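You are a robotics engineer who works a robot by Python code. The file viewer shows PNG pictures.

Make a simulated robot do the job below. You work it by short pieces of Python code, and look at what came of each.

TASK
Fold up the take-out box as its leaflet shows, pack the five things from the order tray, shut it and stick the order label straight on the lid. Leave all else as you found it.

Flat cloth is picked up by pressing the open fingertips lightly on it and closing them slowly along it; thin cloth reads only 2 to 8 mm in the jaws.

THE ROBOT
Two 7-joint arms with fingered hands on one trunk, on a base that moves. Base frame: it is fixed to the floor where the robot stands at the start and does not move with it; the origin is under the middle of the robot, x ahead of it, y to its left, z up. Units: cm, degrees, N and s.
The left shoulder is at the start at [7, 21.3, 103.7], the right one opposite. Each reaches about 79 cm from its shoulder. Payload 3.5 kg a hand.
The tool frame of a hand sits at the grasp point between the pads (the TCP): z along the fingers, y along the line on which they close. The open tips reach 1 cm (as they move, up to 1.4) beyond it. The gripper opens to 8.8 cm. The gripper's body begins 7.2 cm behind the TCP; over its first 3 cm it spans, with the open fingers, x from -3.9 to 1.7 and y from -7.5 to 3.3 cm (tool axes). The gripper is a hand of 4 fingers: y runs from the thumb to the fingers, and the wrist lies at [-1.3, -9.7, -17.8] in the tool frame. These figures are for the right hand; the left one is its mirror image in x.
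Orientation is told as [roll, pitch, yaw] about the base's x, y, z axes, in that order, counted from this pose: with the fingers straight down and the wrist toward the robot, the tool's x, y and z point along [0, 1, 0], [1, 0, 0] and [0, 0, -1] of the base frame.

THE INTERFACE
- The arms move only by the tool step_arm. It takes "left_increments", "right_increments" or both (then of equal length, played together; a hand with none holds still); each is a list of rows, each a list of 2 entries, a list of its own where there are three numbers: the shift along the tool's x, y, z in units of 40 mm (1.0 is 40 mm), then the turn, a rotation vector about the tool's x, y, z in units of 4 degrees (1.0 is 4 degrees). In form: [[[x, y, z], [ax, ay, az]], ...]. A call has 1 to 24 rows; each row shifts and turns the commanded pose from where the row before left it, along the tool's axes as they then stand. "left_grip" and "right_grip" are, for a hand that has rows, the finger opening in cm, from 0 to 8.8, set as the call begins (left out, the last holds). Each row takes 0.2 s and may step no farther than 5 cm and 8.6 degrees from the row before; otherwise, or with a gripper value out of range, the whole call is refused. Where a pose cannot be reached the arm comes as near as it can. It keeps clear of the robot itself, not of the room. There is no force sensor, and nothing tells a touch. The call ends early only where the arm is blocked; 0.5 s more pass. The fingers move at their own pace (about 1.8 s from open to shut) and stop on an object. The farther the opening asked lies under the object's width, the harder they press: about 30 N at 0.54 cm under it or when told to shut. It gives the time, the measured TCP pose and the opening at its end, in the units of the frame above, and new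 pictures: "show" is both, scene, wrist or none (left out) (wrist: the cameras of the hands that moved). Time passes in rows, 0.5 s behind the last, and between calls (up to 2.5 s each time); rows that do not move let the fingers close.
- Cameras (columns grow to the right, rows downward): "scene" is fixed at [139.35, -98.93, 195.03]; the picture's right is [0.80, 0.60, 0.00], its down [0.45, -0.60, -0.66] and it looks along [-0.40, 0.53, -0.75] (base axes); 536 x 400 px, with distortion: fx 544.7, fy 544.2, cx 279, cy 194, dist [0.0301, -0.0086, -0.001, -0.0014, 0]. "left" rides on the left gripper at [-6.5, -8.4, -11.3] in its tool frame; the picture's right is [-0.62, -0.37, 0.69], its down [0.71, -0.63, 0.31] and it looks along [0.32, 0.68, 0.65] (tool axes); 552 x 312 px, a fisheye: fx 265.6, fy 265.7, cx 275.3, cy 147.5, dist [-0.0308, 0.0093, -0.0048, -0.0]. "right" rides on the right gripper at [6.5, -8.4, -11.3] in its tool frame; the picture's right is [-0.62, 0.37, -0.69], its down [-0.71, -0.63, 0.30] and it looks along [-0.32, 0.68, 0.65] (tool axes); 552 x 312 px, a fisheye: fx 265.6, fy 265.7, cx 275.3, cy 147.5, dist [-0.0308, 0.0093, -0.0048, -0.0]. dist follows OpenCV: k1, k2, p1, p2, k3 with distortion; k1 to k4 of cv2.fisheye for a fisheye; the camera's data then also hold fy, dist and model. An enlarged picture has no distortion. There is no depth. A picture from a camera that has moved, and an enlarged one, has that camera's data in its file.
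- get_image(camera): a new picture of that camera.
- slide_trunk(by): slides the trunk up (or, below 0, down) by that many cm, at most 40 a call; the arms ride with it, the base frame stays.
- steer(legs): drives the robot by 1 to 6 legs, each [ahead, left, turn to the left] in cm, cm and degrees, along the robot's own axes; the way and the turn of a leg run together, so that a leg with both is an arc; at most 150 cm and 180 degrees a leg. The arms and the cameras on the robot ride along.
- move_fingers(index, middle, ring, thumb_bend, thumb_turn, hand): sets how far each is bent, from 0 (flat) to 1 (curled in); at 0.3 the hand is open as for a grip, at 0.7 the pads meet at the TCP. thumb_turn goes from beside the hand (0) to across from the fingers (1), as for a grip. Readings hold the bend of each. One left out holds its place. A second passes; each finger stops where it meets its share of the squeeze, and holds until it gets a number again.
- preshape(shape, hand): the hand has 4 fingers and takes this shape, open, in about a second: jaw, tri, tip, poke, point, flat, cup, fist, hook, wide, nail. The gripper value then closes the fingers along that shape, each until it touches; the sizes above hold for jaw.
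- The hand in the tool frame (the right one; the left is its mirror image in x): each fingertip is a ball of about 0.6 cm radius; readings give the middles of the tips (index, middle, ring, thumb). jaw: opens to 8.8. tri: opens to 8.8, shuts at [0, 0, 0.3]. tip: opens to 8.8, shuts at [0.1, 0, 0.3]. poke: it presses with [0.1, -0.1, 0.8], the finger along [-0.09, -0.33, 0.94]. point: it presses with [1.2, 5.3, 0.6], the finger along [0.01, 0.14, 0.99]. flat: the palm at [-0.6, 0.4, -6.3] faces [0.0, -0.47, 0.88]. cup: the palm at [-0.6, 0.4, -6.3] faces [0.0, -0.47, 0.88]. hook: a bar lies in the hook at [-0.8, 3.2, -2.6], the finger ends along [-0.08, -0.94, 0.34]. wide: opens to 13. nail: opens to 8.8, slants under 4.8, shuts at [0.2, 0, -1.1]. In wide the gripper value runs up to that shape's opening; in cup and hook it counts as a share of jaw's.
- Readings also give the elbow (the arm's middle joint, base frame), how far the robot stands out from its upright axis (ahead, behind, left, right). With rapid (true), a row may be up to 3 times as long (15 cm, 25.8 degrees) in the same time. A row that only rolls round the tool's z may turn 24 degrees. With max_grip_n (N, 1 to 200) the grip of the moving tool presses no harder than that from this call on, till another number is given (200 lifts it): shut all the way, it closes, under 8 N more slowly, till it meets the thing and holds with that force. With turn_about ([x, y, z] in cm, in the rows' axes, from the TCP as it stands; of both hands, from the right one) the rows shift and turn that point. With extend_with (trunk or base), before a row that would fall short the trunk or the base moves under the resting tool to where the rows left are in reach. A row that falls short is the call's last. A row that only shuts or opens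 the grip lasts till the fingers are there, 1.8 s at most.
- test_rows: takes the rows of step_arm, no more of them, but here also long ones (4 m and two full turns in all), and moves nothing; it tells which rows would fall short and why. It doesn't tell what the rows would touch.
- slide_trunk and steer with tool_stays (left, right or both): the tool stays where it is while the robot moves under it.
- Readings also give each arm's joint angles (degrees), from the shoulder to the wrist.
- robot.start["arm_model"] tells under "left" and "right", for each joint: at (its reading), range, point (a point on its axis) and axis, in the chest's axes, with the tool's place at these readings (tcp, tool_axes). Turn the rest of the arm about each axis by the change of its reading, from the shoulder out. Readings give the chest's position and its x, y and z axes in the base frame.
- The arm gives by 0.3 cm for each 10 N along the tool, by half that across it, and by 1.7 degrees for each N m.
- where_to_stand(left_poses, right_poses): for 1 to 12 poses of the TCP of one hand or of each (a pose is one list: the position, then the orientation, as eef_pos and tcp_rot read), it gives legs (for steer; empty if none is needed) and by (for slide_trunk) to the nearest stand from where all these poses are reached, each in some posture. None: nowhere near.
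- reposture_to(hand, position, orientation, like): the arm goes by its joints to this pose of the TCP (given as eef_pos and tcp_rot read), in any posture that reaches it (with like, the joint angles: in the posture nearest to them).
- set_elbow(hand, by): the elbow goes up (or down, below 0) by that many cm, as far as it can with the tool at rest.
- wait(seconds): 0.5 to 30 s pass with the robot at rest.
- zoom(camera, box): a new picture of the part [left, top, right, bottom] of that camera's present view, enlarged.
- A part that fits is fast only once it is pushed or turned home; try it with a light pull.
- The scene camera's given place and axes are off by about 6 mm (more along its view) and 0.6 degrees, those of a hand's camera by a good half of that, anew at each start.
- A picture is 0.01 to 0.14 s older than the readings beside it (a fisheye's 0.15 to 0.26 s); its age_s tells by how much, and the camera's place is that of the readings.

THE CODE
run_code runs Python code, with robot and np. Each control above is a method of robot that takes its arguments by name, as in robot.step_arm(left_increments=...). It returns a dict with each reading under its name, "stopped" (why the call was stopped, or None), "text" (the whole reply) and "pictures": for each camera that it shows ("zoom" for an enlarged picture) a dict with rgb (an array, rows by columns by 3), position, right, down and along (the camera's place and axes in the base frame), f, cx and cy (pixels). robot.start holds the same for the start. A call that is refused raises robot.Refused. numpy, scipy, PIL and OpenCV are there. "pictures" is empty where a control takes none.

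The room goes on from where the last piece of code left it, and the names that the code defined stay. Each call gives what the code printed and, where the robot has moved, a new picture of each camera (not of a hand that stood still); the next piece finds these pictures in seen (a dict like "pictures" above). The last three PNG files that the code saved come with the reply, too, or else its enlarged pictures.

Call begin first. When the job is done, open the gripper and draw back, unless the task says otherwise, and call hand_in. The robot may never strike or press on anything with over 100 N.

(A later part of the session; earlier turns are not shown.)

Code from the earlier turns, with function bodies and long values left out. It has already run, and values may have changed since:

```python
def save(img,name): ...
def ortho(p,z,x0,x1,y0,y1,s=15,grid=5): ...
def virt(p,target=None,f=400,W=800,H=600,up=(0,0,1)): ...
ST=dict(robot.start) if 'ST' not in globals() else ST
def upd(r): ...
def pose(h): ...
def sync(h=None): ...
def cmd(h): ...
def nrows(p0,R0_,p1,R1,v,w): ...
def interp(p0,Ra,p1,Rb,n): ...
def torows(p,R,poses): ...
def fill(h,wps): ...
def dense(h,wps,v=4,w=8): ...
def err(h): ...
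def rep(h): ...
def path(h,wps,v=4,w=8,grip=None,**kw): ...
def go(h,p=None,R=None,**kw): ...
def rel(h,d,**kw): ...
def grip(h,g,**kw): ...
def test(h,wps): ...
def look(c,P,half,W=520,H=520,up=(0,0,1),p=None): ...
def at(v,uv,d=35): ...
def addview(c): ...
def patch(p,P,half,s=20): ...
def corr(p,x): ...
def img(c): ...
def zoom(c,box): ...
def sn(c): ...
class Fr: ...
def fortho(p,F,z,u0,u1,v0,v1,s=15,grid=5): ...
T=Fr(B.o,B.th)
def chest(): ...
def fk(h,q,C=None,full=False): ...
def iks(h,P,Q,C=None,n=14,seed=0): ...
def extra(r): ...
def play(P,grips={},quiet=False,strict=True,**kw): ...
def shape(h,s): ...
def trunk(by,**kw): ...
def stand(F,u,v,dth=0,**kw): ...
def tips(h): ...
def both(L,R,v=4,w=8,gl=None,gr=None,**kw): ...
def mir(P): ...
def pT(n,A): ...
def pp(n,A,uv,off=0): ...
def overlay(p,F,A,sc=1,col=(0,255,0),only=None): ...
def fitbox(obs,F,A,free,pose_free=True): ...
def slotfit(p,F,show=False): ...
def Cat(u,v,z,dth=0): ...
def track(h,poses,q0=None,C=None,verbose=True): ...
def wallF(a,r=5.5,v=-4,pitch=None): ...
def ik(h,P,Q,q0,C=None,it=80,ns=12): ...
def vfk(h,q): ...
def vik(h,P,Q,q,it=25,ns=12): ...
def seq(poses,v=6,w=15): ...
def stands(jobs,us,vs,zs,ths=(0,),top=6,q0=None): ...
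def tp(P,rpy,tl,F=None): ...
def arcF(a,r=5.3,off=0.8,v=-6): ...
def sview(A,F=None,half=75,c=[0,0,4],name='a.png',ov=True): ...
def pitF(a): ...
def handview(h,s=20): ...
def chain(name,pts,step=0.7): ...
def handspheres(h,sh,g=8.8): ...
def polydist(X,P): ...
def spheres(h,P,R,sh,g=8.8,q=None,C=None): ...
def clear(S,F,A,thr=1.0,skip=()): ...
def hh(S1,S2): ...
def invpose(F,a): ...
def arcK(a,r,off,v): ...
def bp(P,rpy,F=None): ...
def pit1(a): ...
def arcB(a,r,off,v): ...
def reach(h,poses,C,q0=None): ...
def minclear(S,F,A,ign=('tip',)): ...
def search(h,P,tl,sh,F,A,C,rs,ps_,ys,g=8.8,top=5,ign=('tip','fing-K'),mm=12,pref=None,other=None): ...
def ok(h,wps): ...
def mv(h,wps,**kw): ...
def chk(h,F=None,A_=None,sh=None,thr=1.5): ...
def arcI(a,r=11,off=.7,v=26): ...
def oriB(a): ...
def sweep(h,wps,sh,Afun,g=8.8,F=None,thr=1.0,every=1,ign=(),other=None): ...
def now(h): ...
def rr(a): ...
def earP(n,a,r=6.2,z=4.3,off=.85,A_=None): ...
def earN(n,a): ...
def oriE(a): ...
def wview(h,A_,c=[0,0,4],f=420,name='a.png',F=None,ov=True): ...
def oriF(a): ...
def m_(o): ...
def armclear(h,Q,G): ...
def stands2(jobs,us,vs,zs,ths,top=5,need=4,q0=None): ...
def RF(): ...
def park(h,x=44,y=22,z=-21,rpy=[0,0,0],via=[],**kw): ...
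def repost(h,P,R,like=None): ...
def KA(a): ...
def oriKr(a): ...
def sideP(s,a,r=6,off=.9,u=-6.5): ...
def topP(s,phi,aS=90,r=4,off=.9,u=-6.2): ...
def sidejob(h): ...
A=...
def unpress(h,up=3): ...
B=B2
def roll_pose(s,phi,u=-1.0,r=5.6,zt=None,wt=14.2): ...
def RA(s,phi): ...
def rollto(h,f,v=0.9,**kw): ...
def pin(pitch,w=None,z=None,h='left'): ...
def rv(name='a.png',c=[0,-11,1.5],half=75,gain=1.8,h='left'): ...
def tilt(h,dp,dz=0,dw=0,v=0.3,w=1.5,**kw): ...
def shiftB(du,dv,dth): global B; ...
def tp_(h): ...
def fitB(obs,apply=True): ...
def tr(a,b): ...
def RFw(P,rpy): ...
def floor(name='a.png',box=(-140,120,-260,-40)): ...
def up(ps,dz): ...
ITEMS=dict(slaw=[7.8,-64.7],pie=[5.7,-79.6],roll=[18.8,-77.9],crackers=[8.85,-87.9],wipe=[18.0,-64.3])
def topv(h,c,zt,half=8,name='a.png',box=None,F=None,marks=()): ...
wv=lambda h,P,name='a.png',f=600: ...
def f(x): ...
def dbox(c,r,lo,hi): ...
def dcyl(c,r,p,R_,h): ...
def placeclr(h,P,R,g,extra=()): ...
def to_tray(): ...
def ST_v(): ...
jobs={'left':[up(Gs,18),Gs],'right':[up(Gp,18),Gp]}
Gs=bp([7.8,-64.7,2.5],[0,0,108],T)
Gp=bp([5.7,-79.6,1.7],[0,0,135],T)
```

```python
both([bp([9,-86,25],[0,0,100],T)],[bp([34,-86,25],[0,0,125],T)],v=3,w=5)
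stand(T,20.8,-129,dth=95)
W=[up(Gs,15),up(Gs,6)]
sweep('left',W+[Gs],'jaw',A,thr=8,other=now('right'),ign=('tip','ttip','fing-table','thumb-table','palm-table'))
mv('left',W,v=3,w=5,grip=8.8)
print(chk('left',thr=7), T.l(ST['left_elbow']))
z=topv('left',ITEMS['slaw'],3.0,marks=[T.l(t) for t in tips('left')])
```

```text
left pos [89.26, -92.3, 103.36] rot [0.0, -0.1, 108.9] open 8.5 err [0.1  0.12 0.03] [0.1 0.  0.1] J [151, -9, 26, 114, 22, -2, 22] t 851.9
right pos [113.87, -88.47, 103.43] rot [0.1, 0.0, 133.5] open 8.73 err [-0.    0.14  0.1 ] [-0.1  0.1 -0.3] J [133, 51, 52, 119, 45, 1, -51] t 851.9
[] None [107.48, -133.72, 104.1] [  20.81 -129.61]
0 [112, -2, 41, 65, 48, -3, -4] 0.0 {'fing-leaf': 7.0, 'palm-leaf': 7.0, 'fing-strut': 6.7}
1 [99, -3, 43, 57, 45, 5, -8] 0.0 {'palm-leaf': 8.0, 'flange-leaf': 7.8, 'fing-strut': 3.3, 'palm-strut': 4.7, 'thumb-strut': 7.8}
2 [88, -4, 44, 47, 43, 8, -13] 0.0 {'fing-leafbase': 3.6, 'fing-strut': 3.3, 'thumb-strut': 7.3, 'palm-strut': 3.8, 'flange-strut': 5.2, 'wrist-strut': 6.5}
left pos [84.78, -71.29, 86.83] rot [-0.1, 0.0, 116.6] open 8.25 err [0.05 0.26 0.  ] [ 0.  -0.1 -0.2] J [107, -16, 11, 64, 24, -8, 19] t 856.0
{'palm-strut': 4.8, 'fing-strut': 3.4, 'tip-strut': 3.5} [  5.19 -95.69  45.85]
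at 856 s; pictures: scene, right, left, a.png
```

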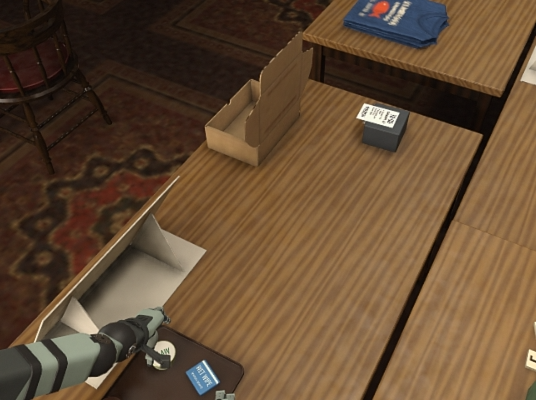

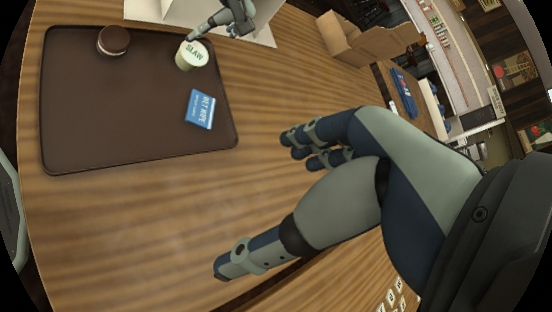

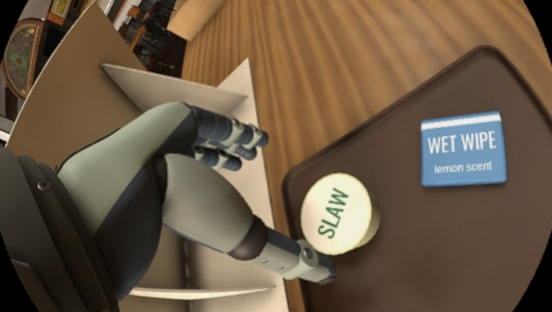

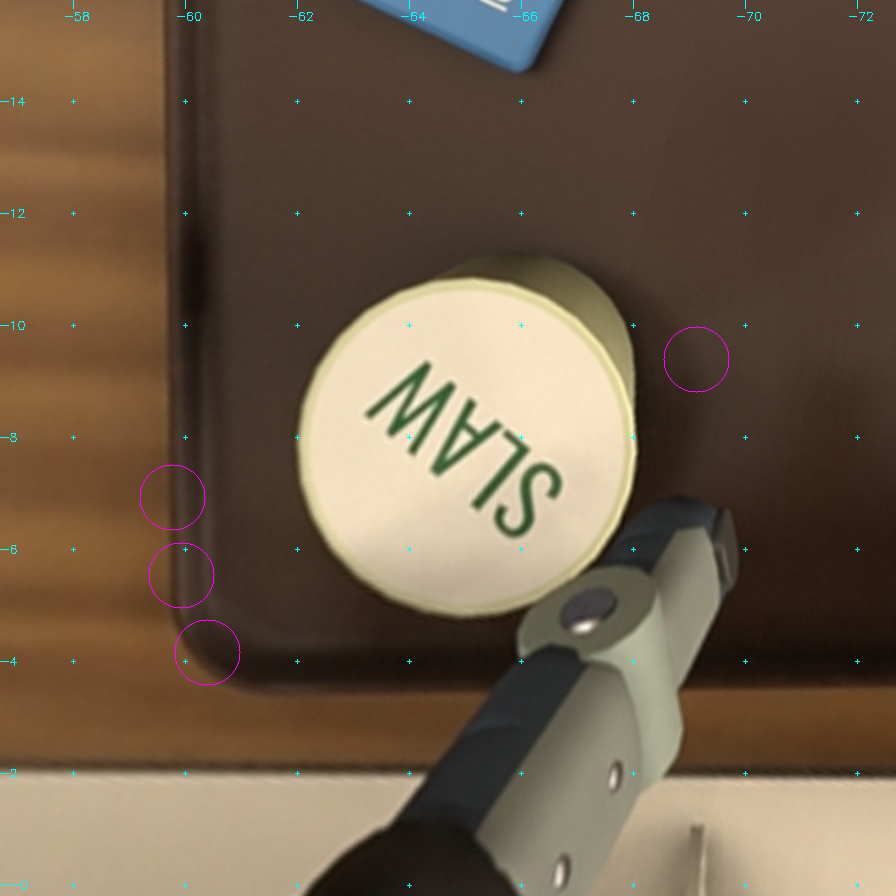

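```python
Gs=bp([8.08,-64.85,2.3],[0,0,108],T)
mv('left',[up(Gs,3)],v=1.5); mv('left',[Gs],v=0.8)
grip('left',0.0,max_grip_n=6); r=upd(robot.wait(seconds=2.5)); print(ST['left_opening'],ST['left_fingertips'])
r=upd(robot.wait(seconds=1.5)); print(ST['left_opening'],ST['left_fingertips'])
mv('left',[up(Gs,3)],v=0.6)
r=upd(robot.wait(seconds=1.5)); print(ST['left_opening'],ST['left_fingertips'])
z=look('right',pose('left')[0],35,W=900,H=700); save(z['rgb'],'a.png')
```

```text
left pos [84.99, -71.54, 83.73] rot [-0.1, 0.0, 116.6] open 8.25 err [-0.04  0.12  0.1 ] [ 0.  -0.1 -0.2] J [102, -15, 13, 60, 26, -5, 17] t 857.7
left pos [84.92, -71.72, 80.74] rot [-0.1, 0.0, 116.6] open 8.25 err [-0.11 -0.06  0.11] [ 0.  -0.1 -0.2] J [96, -16, 12, 56, 25, -4, 16] t 858.9
left pos [84.89, -71.77, 80.74] rot [-0.1, 0.0, 116.6] open 6.11 err [-0.14 -0.11  0.11] [ 0.  -0.1 -0.2] J [96, -16, 12, 56, 25, -4, 16] t 860.4
5.87 [[-0.5, 4.14, 0.33], [1.0, 3.51, 0.31], [2.31, 3.39, -0.02], [0.08, -2.9, 0.28]]
5.73 [[-0.53, 4.02, 0.39], [0.87, 3.43, 0.28], [2.31, 3.39, -0.02], [0.02, -2.9, 0.16]]
left pos [85.09, -71.67, 83.64] rot [-0.1, 0.0, 116.6] open 5.73 err [ 0.06 -0.01  0.01] [ 0.  -0.1 -0.2] J [102, -15, 13, 61, 26, -5, 17] t 865.8
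5.71 [[-0.53, 4.02, 0.39], [0.87, 3.43, 0.28], [2.31, 3.39, -0.02], [-0.08, -2.94, 0.29]]
at 867 s; pictures: scene, left, a.png
```

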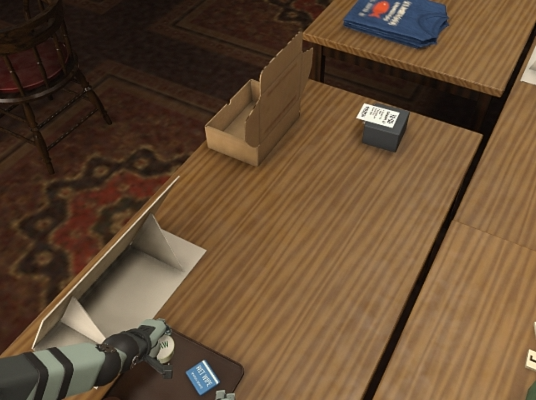

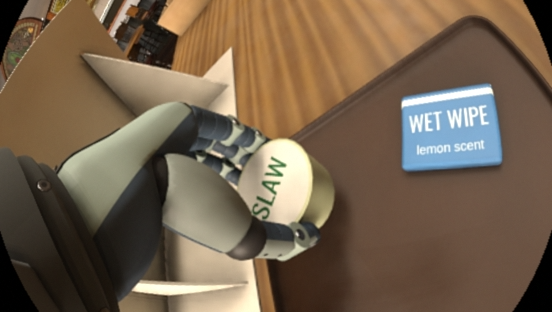

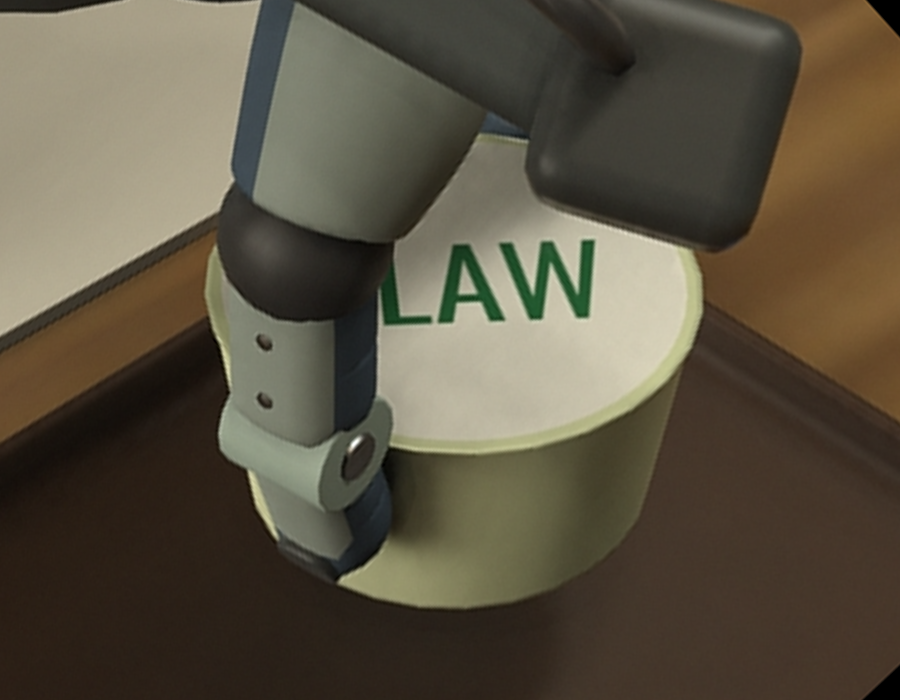

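```python
mv('left',[up(Gs,15),bp([9,-82,24],[0,0,100],T)],v=2.5,w=4)
stand(T,14,-138,dth=98)
mv('left',[RFw([47,24,-16],[0,0,-5])],v=2.5,w=4)
print(T.l(pose('left')[0]),chk('left',thr=10),ST['left_opening'])
Gp=bp([5.7,-79.6,1.7],[0,0,115],T)
W=[bp([14,-82,18],[0,0,120],T),up(Gp,6)]
sweep('right',W+[Gp],'jaw',A,thr=6,other=now('left'),ign=('tip','ttip','fing-table','thumb-table','palm-table'))
```

```text
left pos [88.47, -88.47, 102.53] rot [-0.2, 0.1, 108.6] open 5.63 err [-0.08 -0.01  0.2 ] [-0.  -0.2 -0.2] J [152, -5, 30, 121, 28, 3, 24] t 870.4
[] None [101.95, -142.34, 106.4] [  14.03 -137.29]
left pos [65.55, -104.02, 103.08] rot [0.1, 0.2, 101.4] open 5.63 err [-0.11  0.01  0.13] [-0.2  0.1 -0. ] J [159, 23, 5, 128, 13, 6, -20] t 874.6
[-16.11 -93.87  24.75] {} 5.63
0 [115, 25, 55, 102, 40, 12, -37] 0.0 {}
1 [97, 6, 56, 77, 38, 17, -35] 0.0 {'fing-strut': 3.4}
2 [87, 5, 56, 70, 33, 20, -41] 0.0 {'fing-leafbase': 2.3, 'fing-strut': 3.4}
at 875 s; pictures: scene, right, left
```

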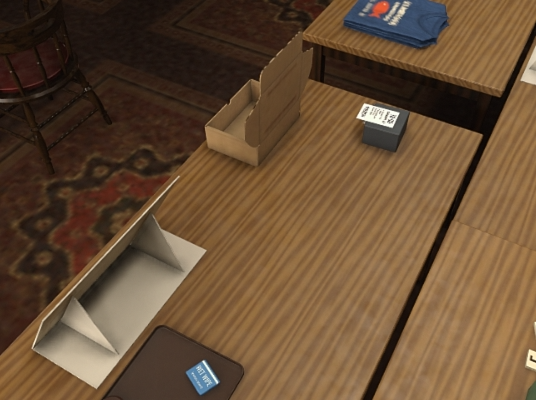

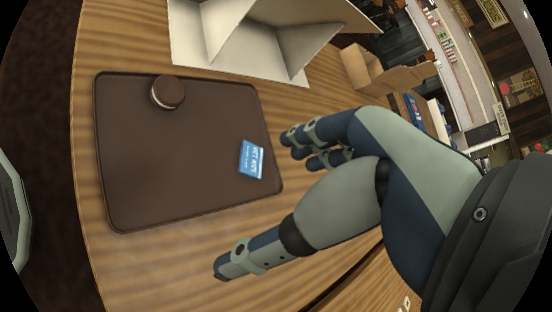

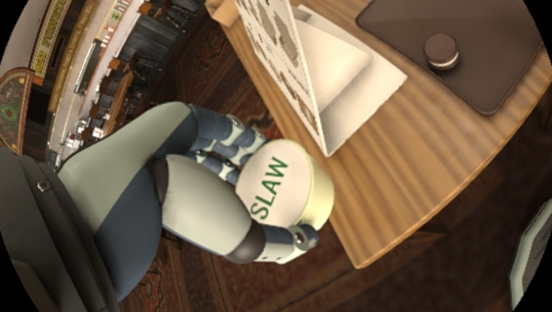

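```python
Gp=bp([5.7,-79.6,1.7],[0,0,108],T)
mv('right',[bp([14,-82,18],[0,0,115],T),up(Gp,6)],v=3,w=5,grip=8.8)
z=topv('right',ITEMS['pie'],2.7,marks=[T.l(t) for t in tips('right')])
```

```text
right pos [85.22, -86.68, 86.11] rot [-0.1, -0.2, 116.9] open 8.73 err [ 0.29 -0.08  0.08] [0.2 0.  0.1] J [99, 3, 53, 78, 41, 19, -24] t 877.6
at 878 s; pictures: scene, right, a.png
```

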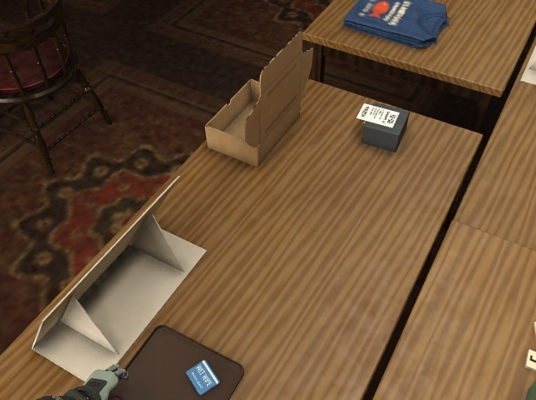

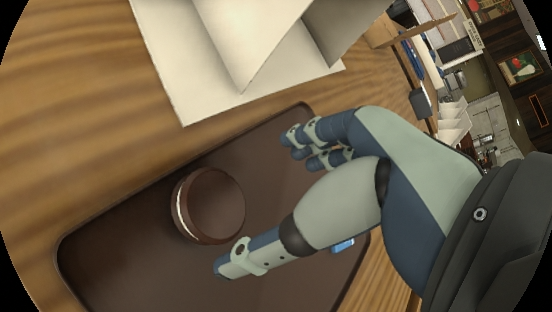

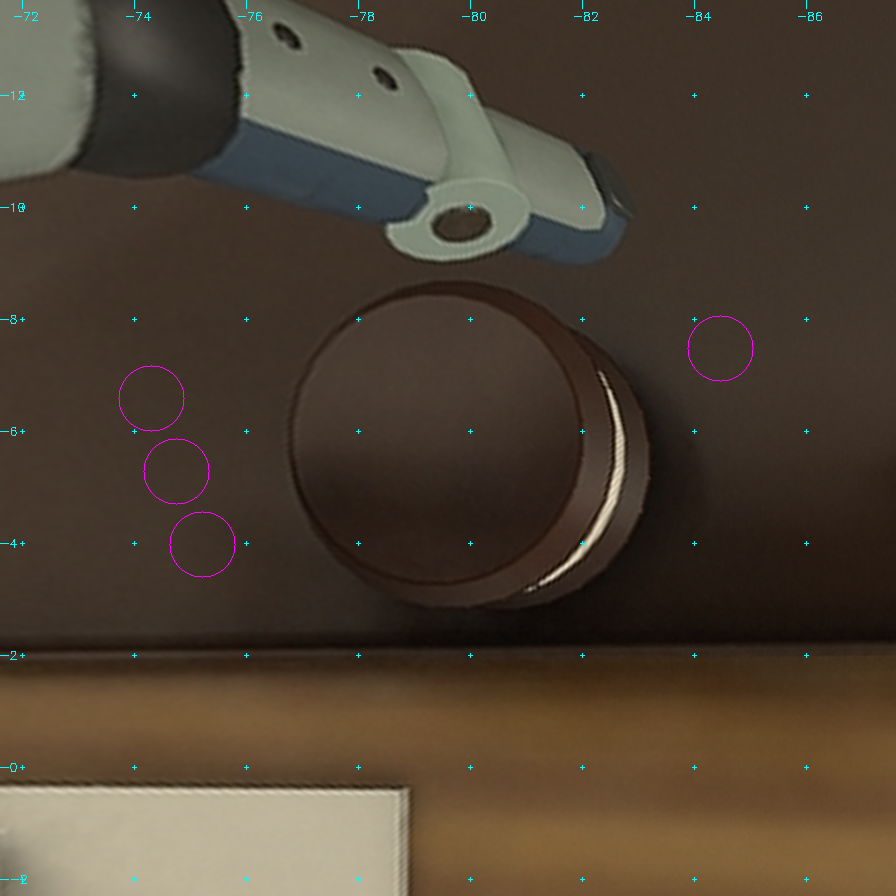

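```python
Gp=bp([5.55,-79.55,1.65],[0,0,108],T)
mv('right',[up(Gp,3)],v=1.5); mv('right',[Gp],v=0.8)
grip('right',0.0,max_grip_n=5); r=upd(robot.wait(seconds=3)); print(ST['right_opening'],ST['right_fingertips'])
r=upd(robot.wait(seconds=1.5)); print(ST['right_opening'],ST['right_fingertips'])
mv('right',[up(Gp,3)],v=0.6)
r=upd(robot.wait(seconds=2)); print(ST['right_opening'],ST['right_fingertips'],ST['left_opening'])
z=look('left',pose('right')[0],40,W=900,H=700); save(z['rgb'],'a.png')
```

```text
right pos [84.9, -86.46, 83.06] rot [-0.1, -0.2, 116.9] open 8.73 err [0.13 0.11 0.08] [0.2 0.  0.1] J [95, 1, 51, 74, 38, 19, -25] t 878.6
right pos [84.75, -86.65, 80.11] rot [-0.2, -0.2, 116.9] open 8.73 err [-0.02 -0.08  0.13] [ 0.3 -0.1  0.1] J [91, 0, 49, 70, 35, 20, -26] t 879.8
right pos [84.74, -86.65, 80.11] rot [-0.1, -0.2, 116.9] open 5.07 err [-0.03 -0.08  0.13] [0.2 0.  0.1] J [91, 0, 49, 70, 35, 20, -26] t 881.9
4.5 [[0.49, 2.95, 0.28], [-0.9, 2.96, 0.33], [-2.3, 2.38, -0.02], [-0.02, -2.91, 0.38]]
4.49 [[0.49, 2.95, 0.28], [-0.9, 2.96, 0.33], [-2.3, 2.38, -0.02], [-0.02, -2.91, 0.38]]
right pos [84.81, -86.71, 83.23] rot [-0.1, -0.2, 116.9] open 4.49 err [ 0.04 -0.14  0.25] [0.2 0.  0.1] J [95, 2, 53, 75, 39, 20, -26] t 887.9
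4.49 [[0.49, 2.95, 0.28], [-0.9, 2.96, 0.33], [-2.3, 2.38, -0.02], [-0.02, -2.91, 0.38]] 5.58
at 890 s; pictures: scene, right, a.png
```

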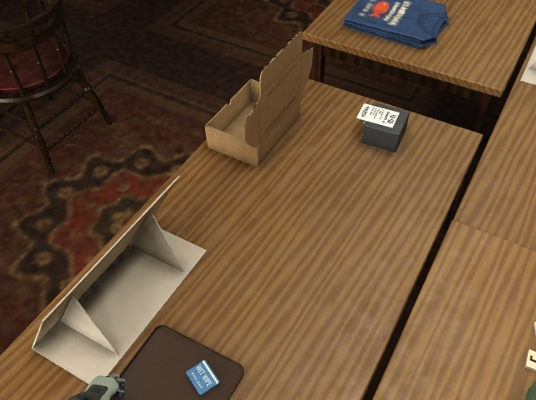

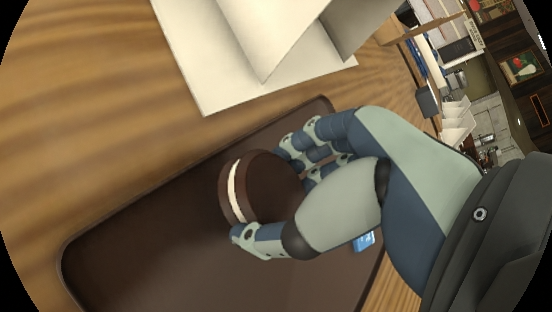

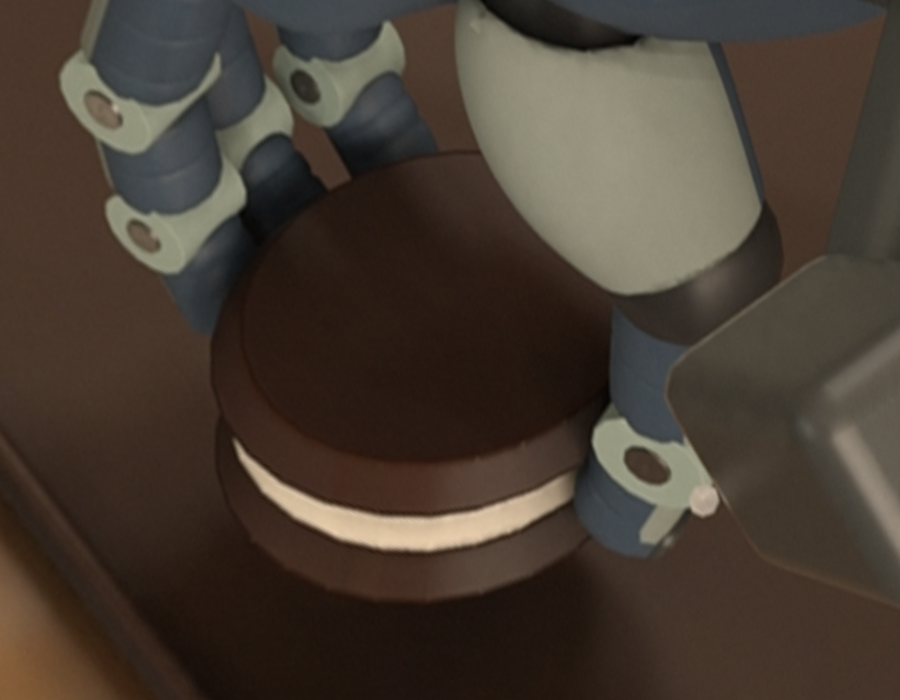

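```python
def to_box():
    stand(T,14,-146,dth=96); trunk(127.5-ST['chest position'][2])
    both([RFw([50,20,-16],[0,0,-10])],[RFw([50,-20,-16],[0,0,10])],v=3,w=5)
    print(ST['left_opening'],ST['right_opening'],T.l(pose('left')[0]),T.l(pose('right')[0]))
    stand(T,14,-146,dth=0); stand(T,-70,-140,dth=0); stand(T,-72,-60,dth=0); stand(T,-72,11,dth=0)
    print(ST['left_opening'],ST['right_opening'])
mv('right',[up(Gp,12),bp([24,-86,22],[0,0,112],T)],v=2.5,w=5)
to_box()
Pp=bp([-1.4,-6.5,1.7],[0,0,100]); Ps=bp([-2.0,2.1,2.35],[0,0,-75])
stands2({'right':[up(Pp,14),Pp],'left':[up(Ps,14),Ps]},[-70,-65,-60,-55],[-5,0,5,11],[110,115,120],[0,10,20])
```

```text
right pos [104.04, -90.27, 100.38] rot [-0.1, 0.1, 120.7] open 4.49 err [ 0.05 -0.14  0.05] [-0.  -0.1 -0.1] J [128, 44, 53, 121, 50, 14, -31] t 893.4
[] None [103.08, -151.06, 104.9] [  13.82 -146.08]
[] None [103.25, -151.02, 127.61]
left pos [70.69, -108.09, 111.42] rot [-0.1, 0.0, 95.1] open 5.65 err [-0.22 -0.2  -0.19] [ 0.  -0.1  0.2] J [153, 20, 11, 122, 12, 5, -20] t 898.1
right pos [109.35, -97.86, 111.73] rot [-0.1, 0.0, 115.1] open 4.49 err [-0.21 -0.25  0.12] [ 0.  -0.1  0.2] J [133, 47, 52, 120, 53, 10, -31] t 898.1
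5.65 4.49 [-11.65 -98.67  33.09] [ 28.12 -94.45  33.4 ]
[] None [103.32, -151.44, 7.1] [  14.   -146.49]
[] None [19.35, -156.55, 7.6] [ -69.77 -138.74]
[] None [4.85, -80.41, 8.9] [-72.5  -61.28]
[] None [-5.82, -9.34, 9.1] [-72.21  10.58]
5.62 4.31
[-65.0, 0.0, 110.0, 10.0] margin 41 clr 20.8 | r 41 [126, 20, 40, 90, 8, -41, -85]->[107, 18, 39, 85, 6, -30, -95] | l 42 [126, 21, 41, 89, 10, -40, -83]->[108, 19, 40, 84, 8, -28, -93]
[-60.0, 0.0, 115.0, 10.0] margin 41 clr 18.6 | r 41 [124, 23, 41, 103, 10, -27, -87]->[102, 20, 40, 93, 7, -18, -99] | l 41 [125, 26, 39, 103, 10, -27, -86]->[104, 23, 39, 94, 6, -17, -97]
[-60.0, 0.0, 120.0, 10.0] margin 40 clr 19.9 | r 40 [118, 21, 37, 101, 5, -23, -90]->[95, 17, 37, 87, 2, -17, -100] | l 42 [120, 23, 35, 101, 5, -23, -88]->[97, 19, 35, 88, 1, -16, -98]
[-60.0, 0.0, 110.0, 10.0] margin 40 clr 17.5 | r 41 [128, 25, 45, 103, 15, -33, -85]->[108, 23, 44, 98, 12, -20, -97] | l 40 [130, 28, 44, 103, 15, -32, -84]->[110, 26, 43, 99, 13, -19, -96]
[-60.0, 5.0, 120.0, 10.0] margin 39 clr 21.6 | r 39 [123, 24, 27, 105, -1, -25, -92]->[99, 21, 29, 91, -5, -18, -102] | l 39 [116, 19, 44, 101, 11, -19, -85]->[94, 16, 43, 87, 7, -12, -97]
at 918 s; pictures: scene, right, left
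```

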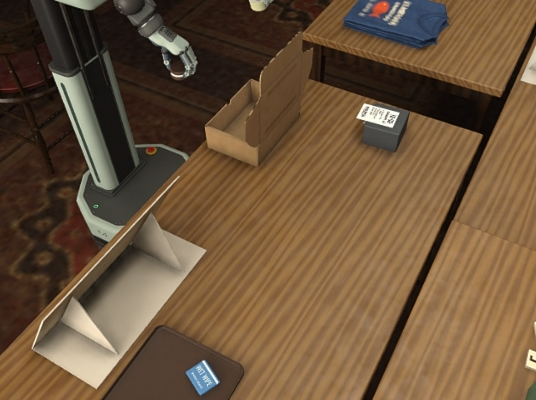

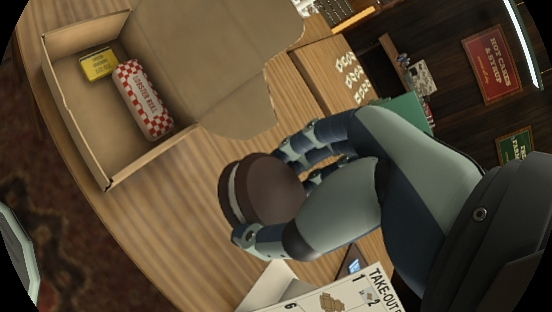

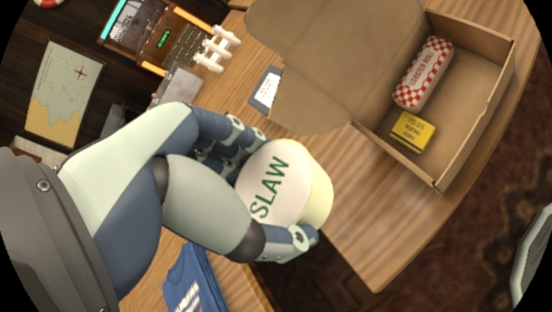

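```python
trunk(-10); stand(T,-63,4,dth=7)
print(B.l(pose('left')[0]),B.l(pose('right')[0]))
Pp=bp([-1.2,-6.6,1.65],[0,0,100])
W=[bp([-2,-12,20],[0,0,55]),up(Pp,12)]
sweep('right',W+[Pp],'jaw',A,g=6.8,thr=2,other=now('left'))
mv('right',W,v=2.5,w=5)
wview('left',A,c=[0,0,3],f=700,name='a.png')
```

```text
[] None [-5.33, -9.36, 117.64]
[] None [4.91, -14.33, 16.0] [-62.37   4.02]
[-2.36 19.07 23.12] [  2.59 -20.47  23.29]
0 [122, 45, 57, 120, 37, 2, -62] 0.0 {}
1 [110, 28, 52, 95, 23, -29, -104] 0.0 {}
2 [96, 22, 44, 84, 11, -24, -108] 0.0 {'thumb-Gr': 1.7, 'ttip-Gr': 1.5, 'thumb-Ir': 1.6, 'ttip-Ir': 1.3, 'ttip-Fr': 1.9, 'ttip-base': 0.8, 'tip-base': 0.8, 'palm-Gr': 1.6, 'palm-Ir': 1.6, 'ttip-table': 1.4, 'tip-table': 1.3}
right pos [52.55, -6.3, 92.11] rot [-0.2, 0.0, 108.4] open 4.3 err [ 0.02 -0.02  0.13] [ 0.1 -0.2  0.1] J [111, 28, 50, 95, 21, -29, -103] t 926.1
at 926 s; pictures: scene, right, left, a.png
```

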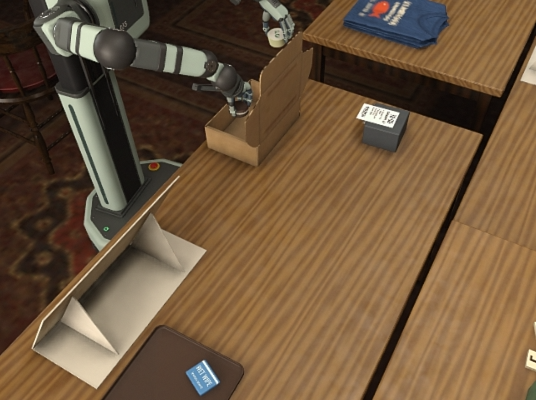

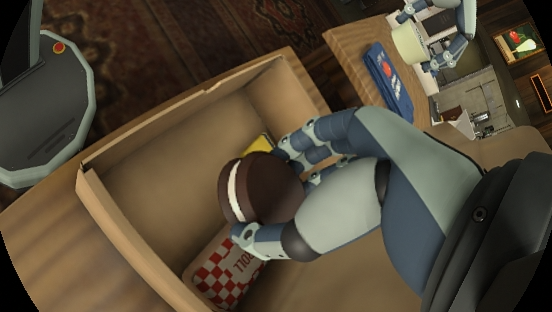

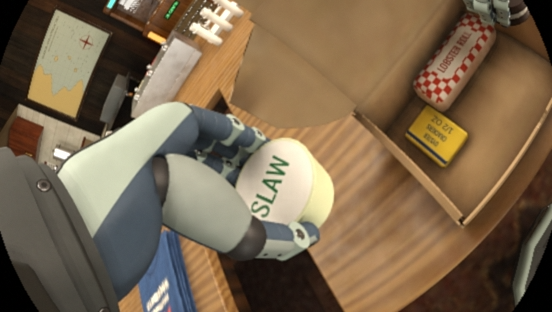

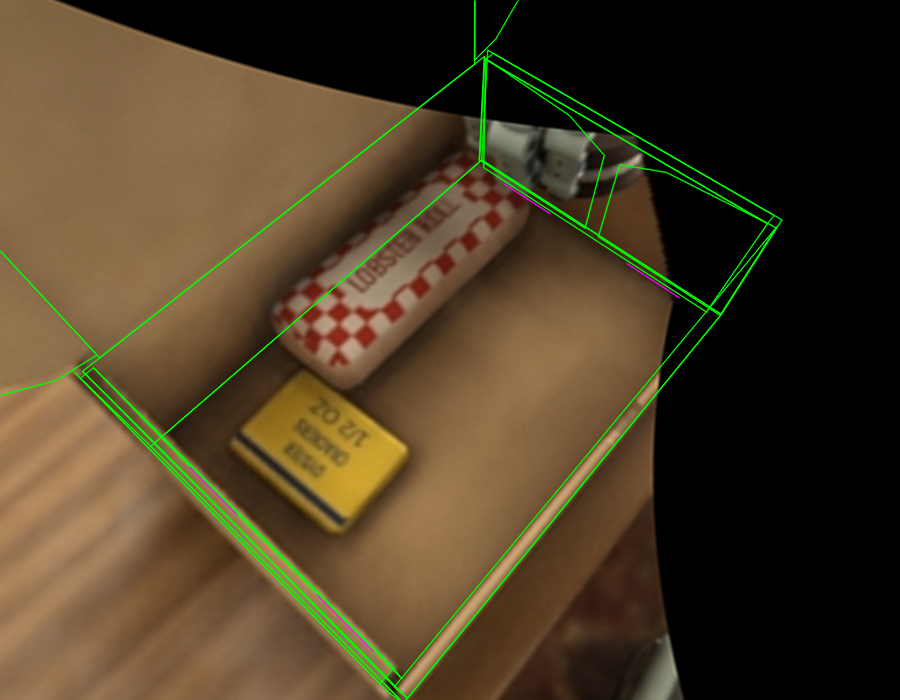

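```python
Pp=bp([-0.9,-6.8,1.65],[0,0,100])
mv('right',[up(Pp,8),up(Pp,2)],v=1.5); mv('right',[Pp],v=0.5)
grip('right',7.0); r=upd(robot.wait(seconds=1.5)); print(ST['right_opening'],ST['right_fingertips'])
mv('right',[up(Pp,3.5)],v=0.6); mv('right',[up(Pp,11),bp([-3,-14,18],[0,0,55])],v=2,w=5)
z=topv('right',[0,0],2.7,half=14,F=B,name='a.png')
```

```text
right pos [52.84, -6.42, 82.07] rot [-0.1, 0.1, 108.4] open 4.3 err [-0.02  0.02  0.09] [-0.1 -0.1  0.1] J [98, 24, 47, 87, 15, -25, -109] t 927.8
right pos [52.9, -6.45, 80.15] rot [-0.1, 0.0, 108.4] open 4.3 err [ 0.04 -0.01  0.17] [ 0.  -0.1  0.1] J [95, 23, 46, 84, 14, -24, -110] t 929.1
right pos [53.05, -6.31, 80.14] rot [-0.2, 0.0, 108.4] open 6.87 err [0.19 0.13 0.16] [ 0.1 -0.2  0.1] J [95, 23, 46, 84, 14, -24, -110] t 930.8
6.78 [[0.54, 4.1, 0.34], [-0.84, 4.07, 0.27], [-2.32, 4.07, 0.08], [0.02, -4.01, 0.23]]
right pos [52.86, -6.49, 83.42] rot [-0.1, -0.1, 108.3] open 6.78 err [ 0.   -0.05 -0.06] [ 0.1 -0.1 -0. ] J [100, 25, 47, 88, 15, -25, -108] t 934.0
right pos [51.87, -13.92, 96.32] rot [0.2, -0.3, 63.4] open 6.78 err [ 0.05 -0.06 -0.01] [0.4 0.  0.1] J [123, 48, 51, 123, 33, 4, -65] t 936.9
at 937 s; pictures: scene, right, a.png
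```

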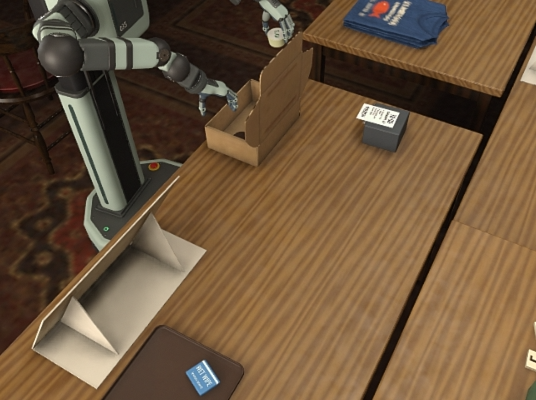

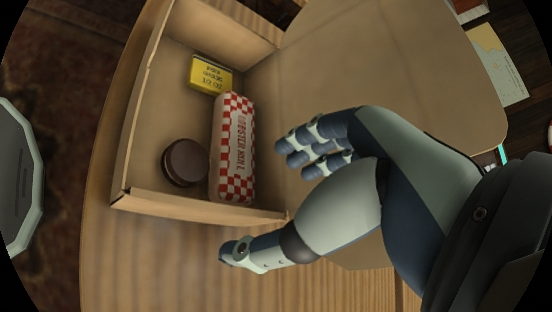

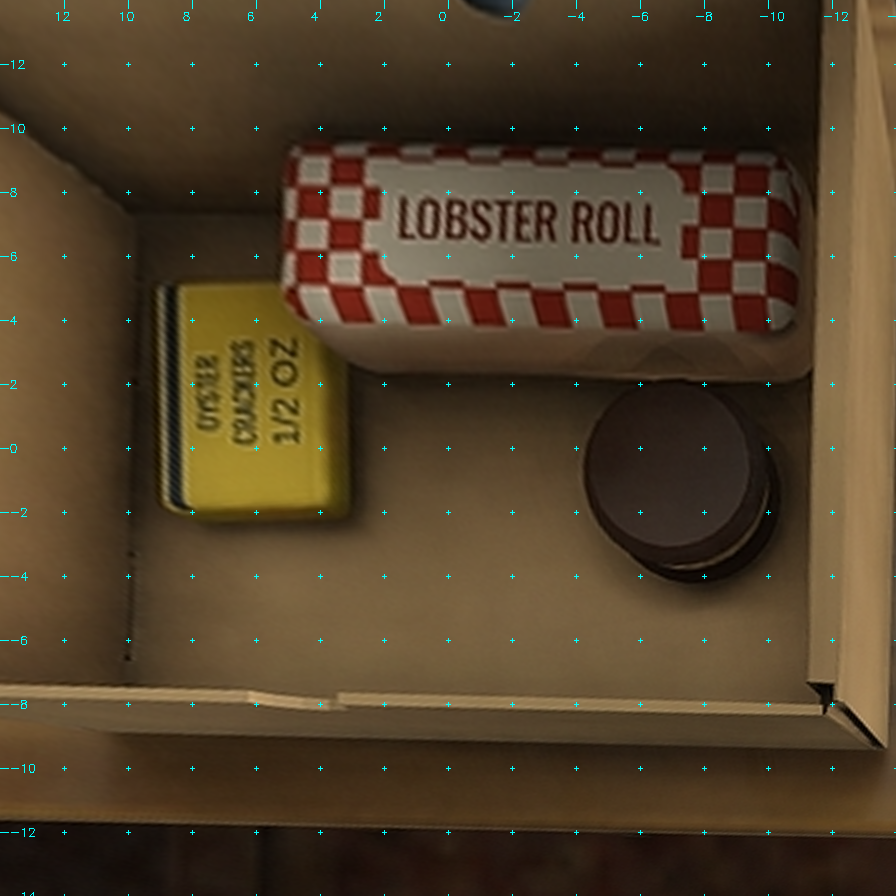

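```python
mv('right',[bp([-4,-17,18],[0,0,50])],v=3)
Ps=bp([-1.9,1.9,2.35],[0,0,-80])
print(placeclr('left',*Ps,7.0,[('pie',[-0.5,-6.85],3.1,2.7)]))
W=[bp([-3,10,20],[0,0,-45]),up(Ps,12)]
sweep('left',W+[Ps],'jaw',A,g=6.8,thr=2,other=now('right'))
mv('left',W,v=2.5,w=5); mv('left',[up(Ps,3.5)],v=1.5)
z=look('right',B.w([-1,1,3]),60,W=900,H=700); save(z['rgb'],'a.png')
```

```text
right pos [51.18, -16.99, 96.25] rot [0.3, -0.4, 58.6] open 6.78 err [-0.09 -0.01 -0.08] [0.5 0.  0.3] J [125, 54, 50, 128, 36, 7, -64] t 937.8
(0.49, 'cr')
0 [134, 34, 33, 114, 15, -7, -63] 0.0 {}
1 [115, 22, 43, 95, 12, -26, -91] 0.0 {}
2 [97, 18, 41, 85, 7, -20, -99] 0.0 {'ttip-base': 1.5, 'tip-base': 1.4, 'tip-table': 2.0}
left pos [50.44, 1.85, 92.6] rot [-0.1, -0.3, -71.7] open 5.53 err [-0.17 -0.18 -0.08] [-0.3  0.  -0. ] J [124, 9, 20, 96, -17, -24, -76] t 941.5
left pos [50.57, 1.96, 84.1] rot [0.1, -0.2, -71.6] open 5.53 err [-0.04 -0.07 -0.08] [-0.2 -0.2  0.1] J [111, 6, 18, 90, -19, -19, -80] t 943.1
at 943 s; pictures: scene, right, left, a.png
```

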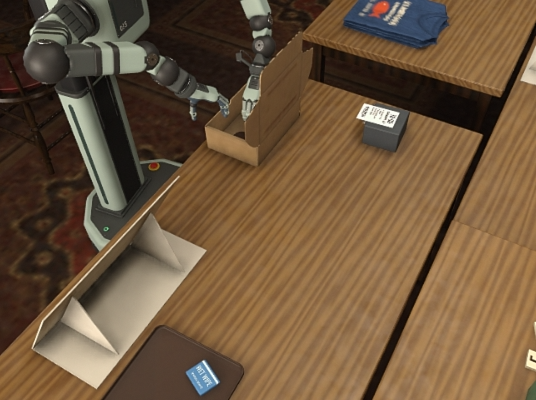

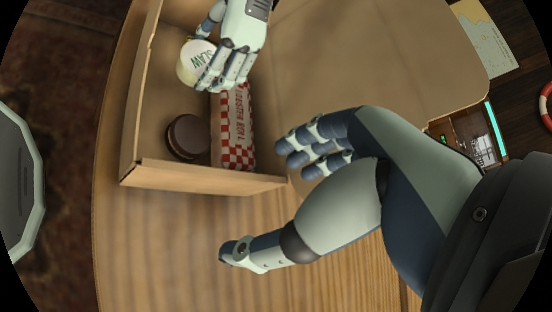

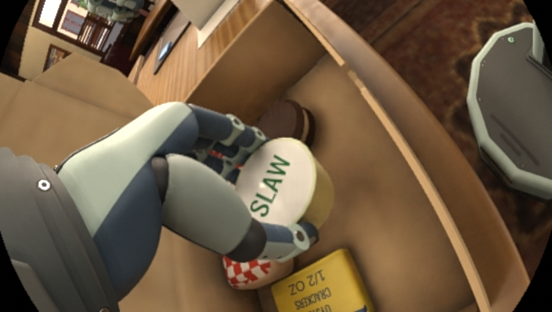

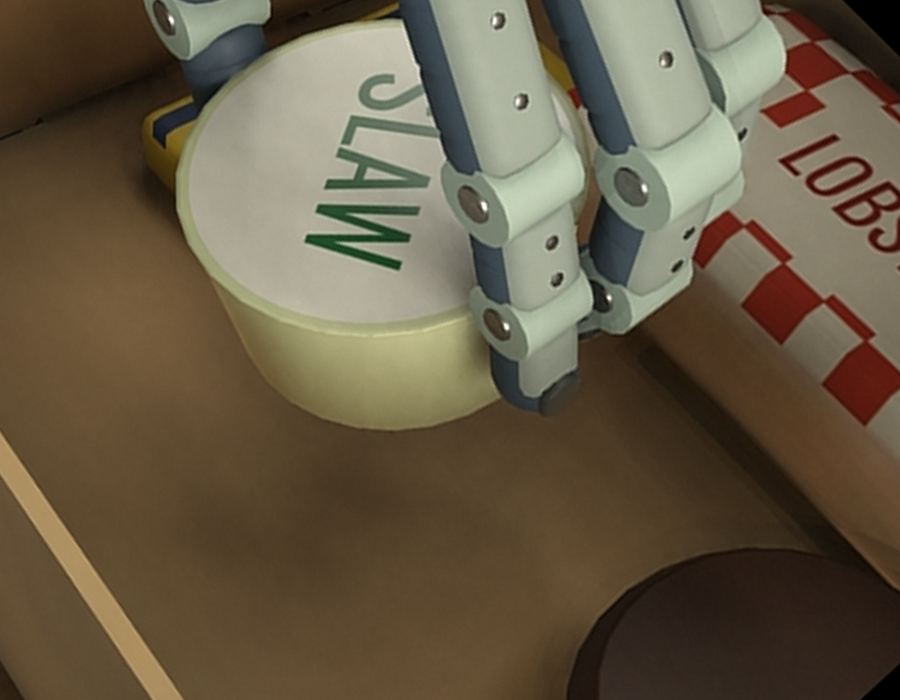

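```python
mv('left',[up(Ps,1)],v=1); mv('left',[Ps],v=0.4)
grip('left',7.1); r=upd(robot.wait(seconds=1.5)); print(ST['left_opening'],ST['left_fingertips'])
z=look('right',B.w([-1,1,3]),60,W=900,H=700); save(z['rgb'],'b.png')
mv('left',[up(Ps,3)],v=0.6); mv('left',[up(Ps,11),bp([-3,12,19],[0,0,-45])],v=2,w=5)
z=topv('left',[0,0],2.9,half=14,F=B,name='a.png')
```

```text
left pos [50.61, 1.98, 81.63] rot [0.1, -0.1, -71.6] open 5.53 err [-0.   -0.05 -0.05] [-0.1 -0.1  0.1] J [106, 6, 18, 86, -20, -18, -82] t 944.1
left pos [50.65, 2.1, 80.56] rot [0.1, -0.1, -71.6] open 5.53 err [ 0.04  0.07 -0.12] [-0.1 -0.1  0.1] J [105, 6, 17, 85, -20, -18, -82] t 945.0
left pos [50.62, 2.07, 80.57] rot [0.1, -0.1, -71.6] open 7.31 err [ 0.01  0.04 -0.11] [-0.1 -0.1  0.1] J [105, 6, 17, 85, -20, -18, -82] t 946.7
7.07 [[-0.49, 4.08, 0.25], [0.96, 4.08, 0.31], [2.28, 4.09, 0.03], [-0.03, -4.18, 0.21]]
left pos [50.48, 2.08, 83.6] rot [0.1, -0.1, -71.6] open 7.07 err [-0.13  0.05 -0.08] [-0.1 -0.1  0.1] J [110, 7, 18, 89, -18, -19, -81] t 949.5
left pos [47.89, 11.87, 97.1] rot [-0.2, -0.1, -36.6] open 7.07 err [-0.17  0.01 -0.23] [-0.2  0.   0.1] J [140, 22, 13, 115, -7, -8, -59] t 952.3
at 952 s; pictures: scene, left, b.png, a.png
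```

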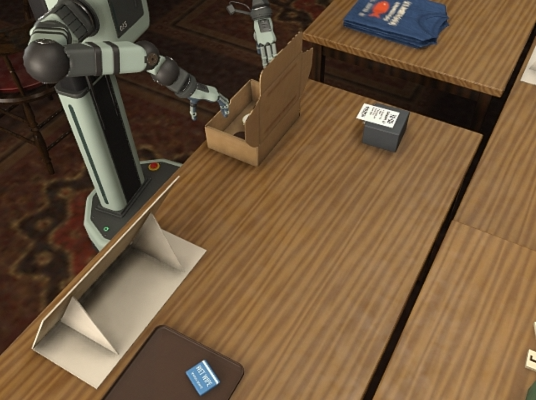

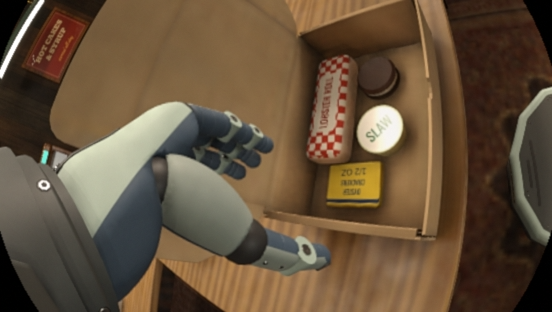

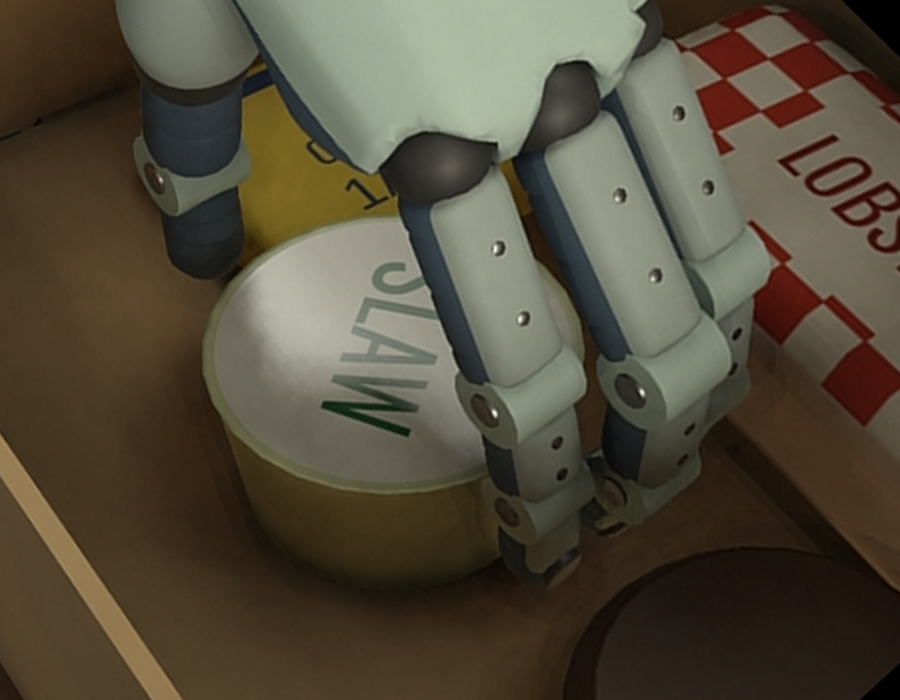

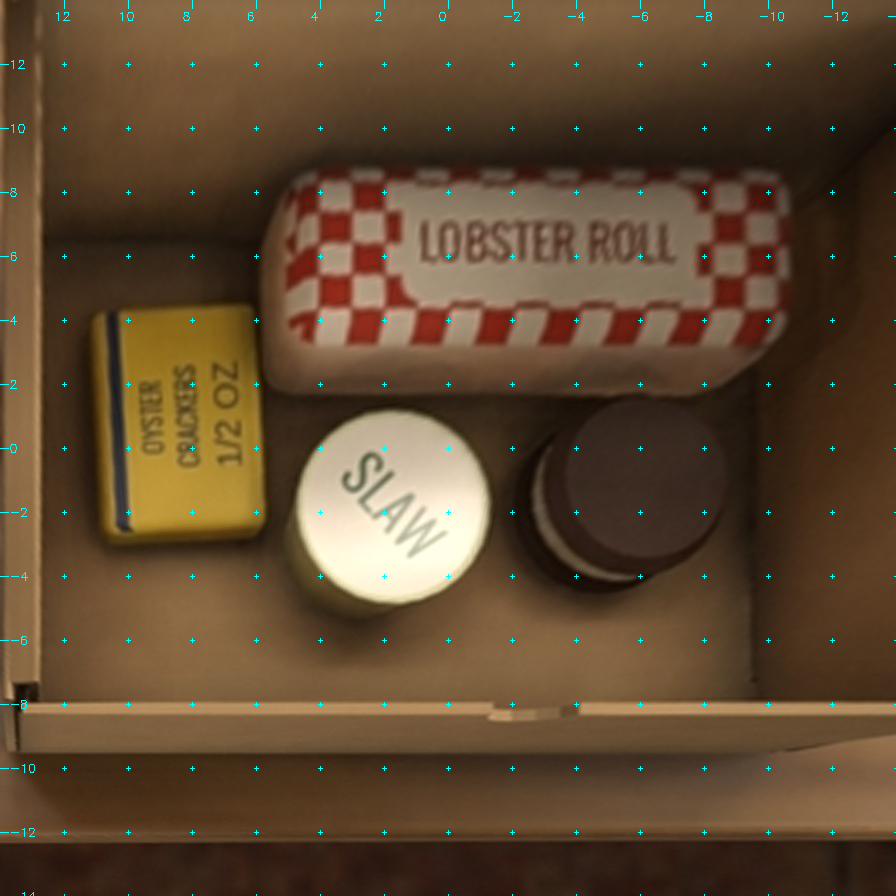

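```python
to_tray()
Gw=bp([18.0,-64.3,1.0],[0,0,155.4],T)
stands2({'right':[up(Gw,16),Gw]},[5,10,15],[-130,-125,-120],[110,115,120],[85,95],top=4)
```

```text
[] None [-7.46, -15.82, 8.4] [-74.82   4.43]
[] None [-6.97, -16.09, 127.49]
left pos [39.13, 11.04, 111.51] rot [-0.2, 0.2, -1.7] open 7.07 err [ 0.05 -0.22  0.02] [-0.2  0.2 -0.1] J [154, 19, 10, 123, 12, 4, -20] t 958.9
right pos [44.73, -28.41, 111.56] rot [-0.2, 0.1, 18.5] open 6.78 err [-0.2  -0.1   0.07] [-0.2  0.   0.1] J [134, 47, 51, 121, 52, 10, -30] t 958.9
[] None [5.2, -82.97, 7.6] [-72.54 -63.87]
[] None [20.53, -154.51, 8.6] [ -68.3  -136.91]
[] None [104.22, -149.72, 107.9] [  15.15 -144.93]
[15.0, -120.0, 115.0, 95.0] margin 46 clr 25.2 | r 46 [122, 26, 42, 92, 16, -21, -71]->[98, 23, 41, 81, 8, -11, -81]
[5.0, -120.0, 120.0, 95.0] margin 44 clr 25.2 | r 44 [124, 31, 21, 93, -2, -23, -76]->[96, 27, 25, 76, -10, -16, -83]
[10.0, -120.0, 120.0, 95.0] margin 44 clr 25.2 | r 44 [120, 28, 30, 93, 5, -19, -75]->[94, 24, 32, 76, -3, -13, -83]
[10.0, -120.0, 115.0, 95.0] margin 44 clr 25.2 | r 44 [126, 30, 34, 94, 11, -24, -74]->[101, 27, 35, 83, 3, -14, -83]
at 977 s; pictures: scene, right, left
```

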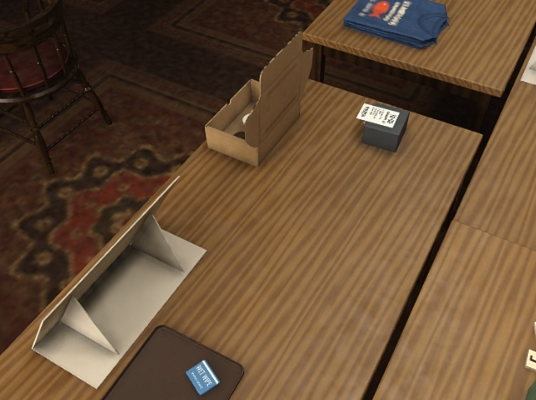

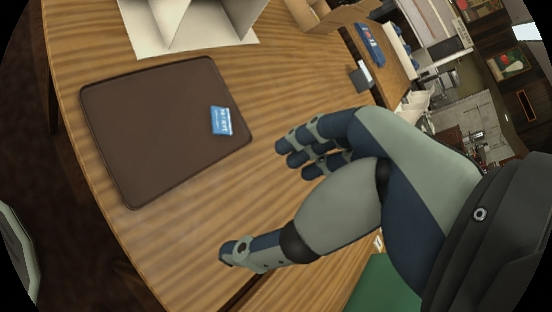

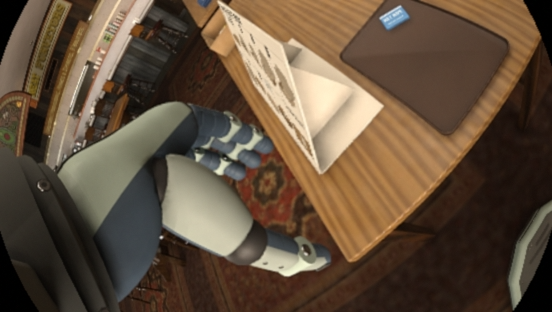

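```python
mv('left',[RFw([52,18,-2],[0,-15,-10])],v=3,w=5)
stand(T,14,-124,dth=94); trunk(-8)
print(T.l(pose('left')[0]),T.l(pose('right')[0]),chk('left',thr=12))
W=[bp([22,-68,18],[0,0,140],T),up(Gw,6)]
sweep('right',W+[Gw],'jaw',A,thr=6,other=now('left'),ign=('tip','ttip','fing-table','thumb-table','palm-table'))
mv('right',W,v=3,w=5,grip=8.4)
z=topv('right',ITEMS['wipe'],0.85,marks=[T.l(t) for t in tips('right')])
```

```text
left pos [71.28, -105.75, 125.55] rot [0.2, -15.0, 97.7] open 7.07 err [0.17 0.02 0.14] [-0.   0.2 -0.1] J [170, 23, 18, 122, 19, 1, -17] t 979.4
[] None [99.94, -129.19, 102.8] [  14.05 -123.98]
[] None [99.81, -128.93, 119.52]
[ -7.75 -73.48  39.38] [ 30.01 -73.11  25.18] {'ttip-leaf': 10.7}
0 [114, 36, 52, 98, 28, -5, -71] 0.0 {}
1 [96, 21, 47, 70, 13, -19, -85] 0.0 {}
2 [87, 17, 45, 61, 8, -20, -87] 0.0 {}
right pos [94.72, -69.37, 85.54] rot [0.0, 0.1, 164.1] open 8.19 err [-0.03  0.23  0.21] [-0.  -0.1 -0.1] J [96, 21, 47, 71, 14, -19, -85] t 987.6
at 988 s; pictures: scene, right, left, a.png
```

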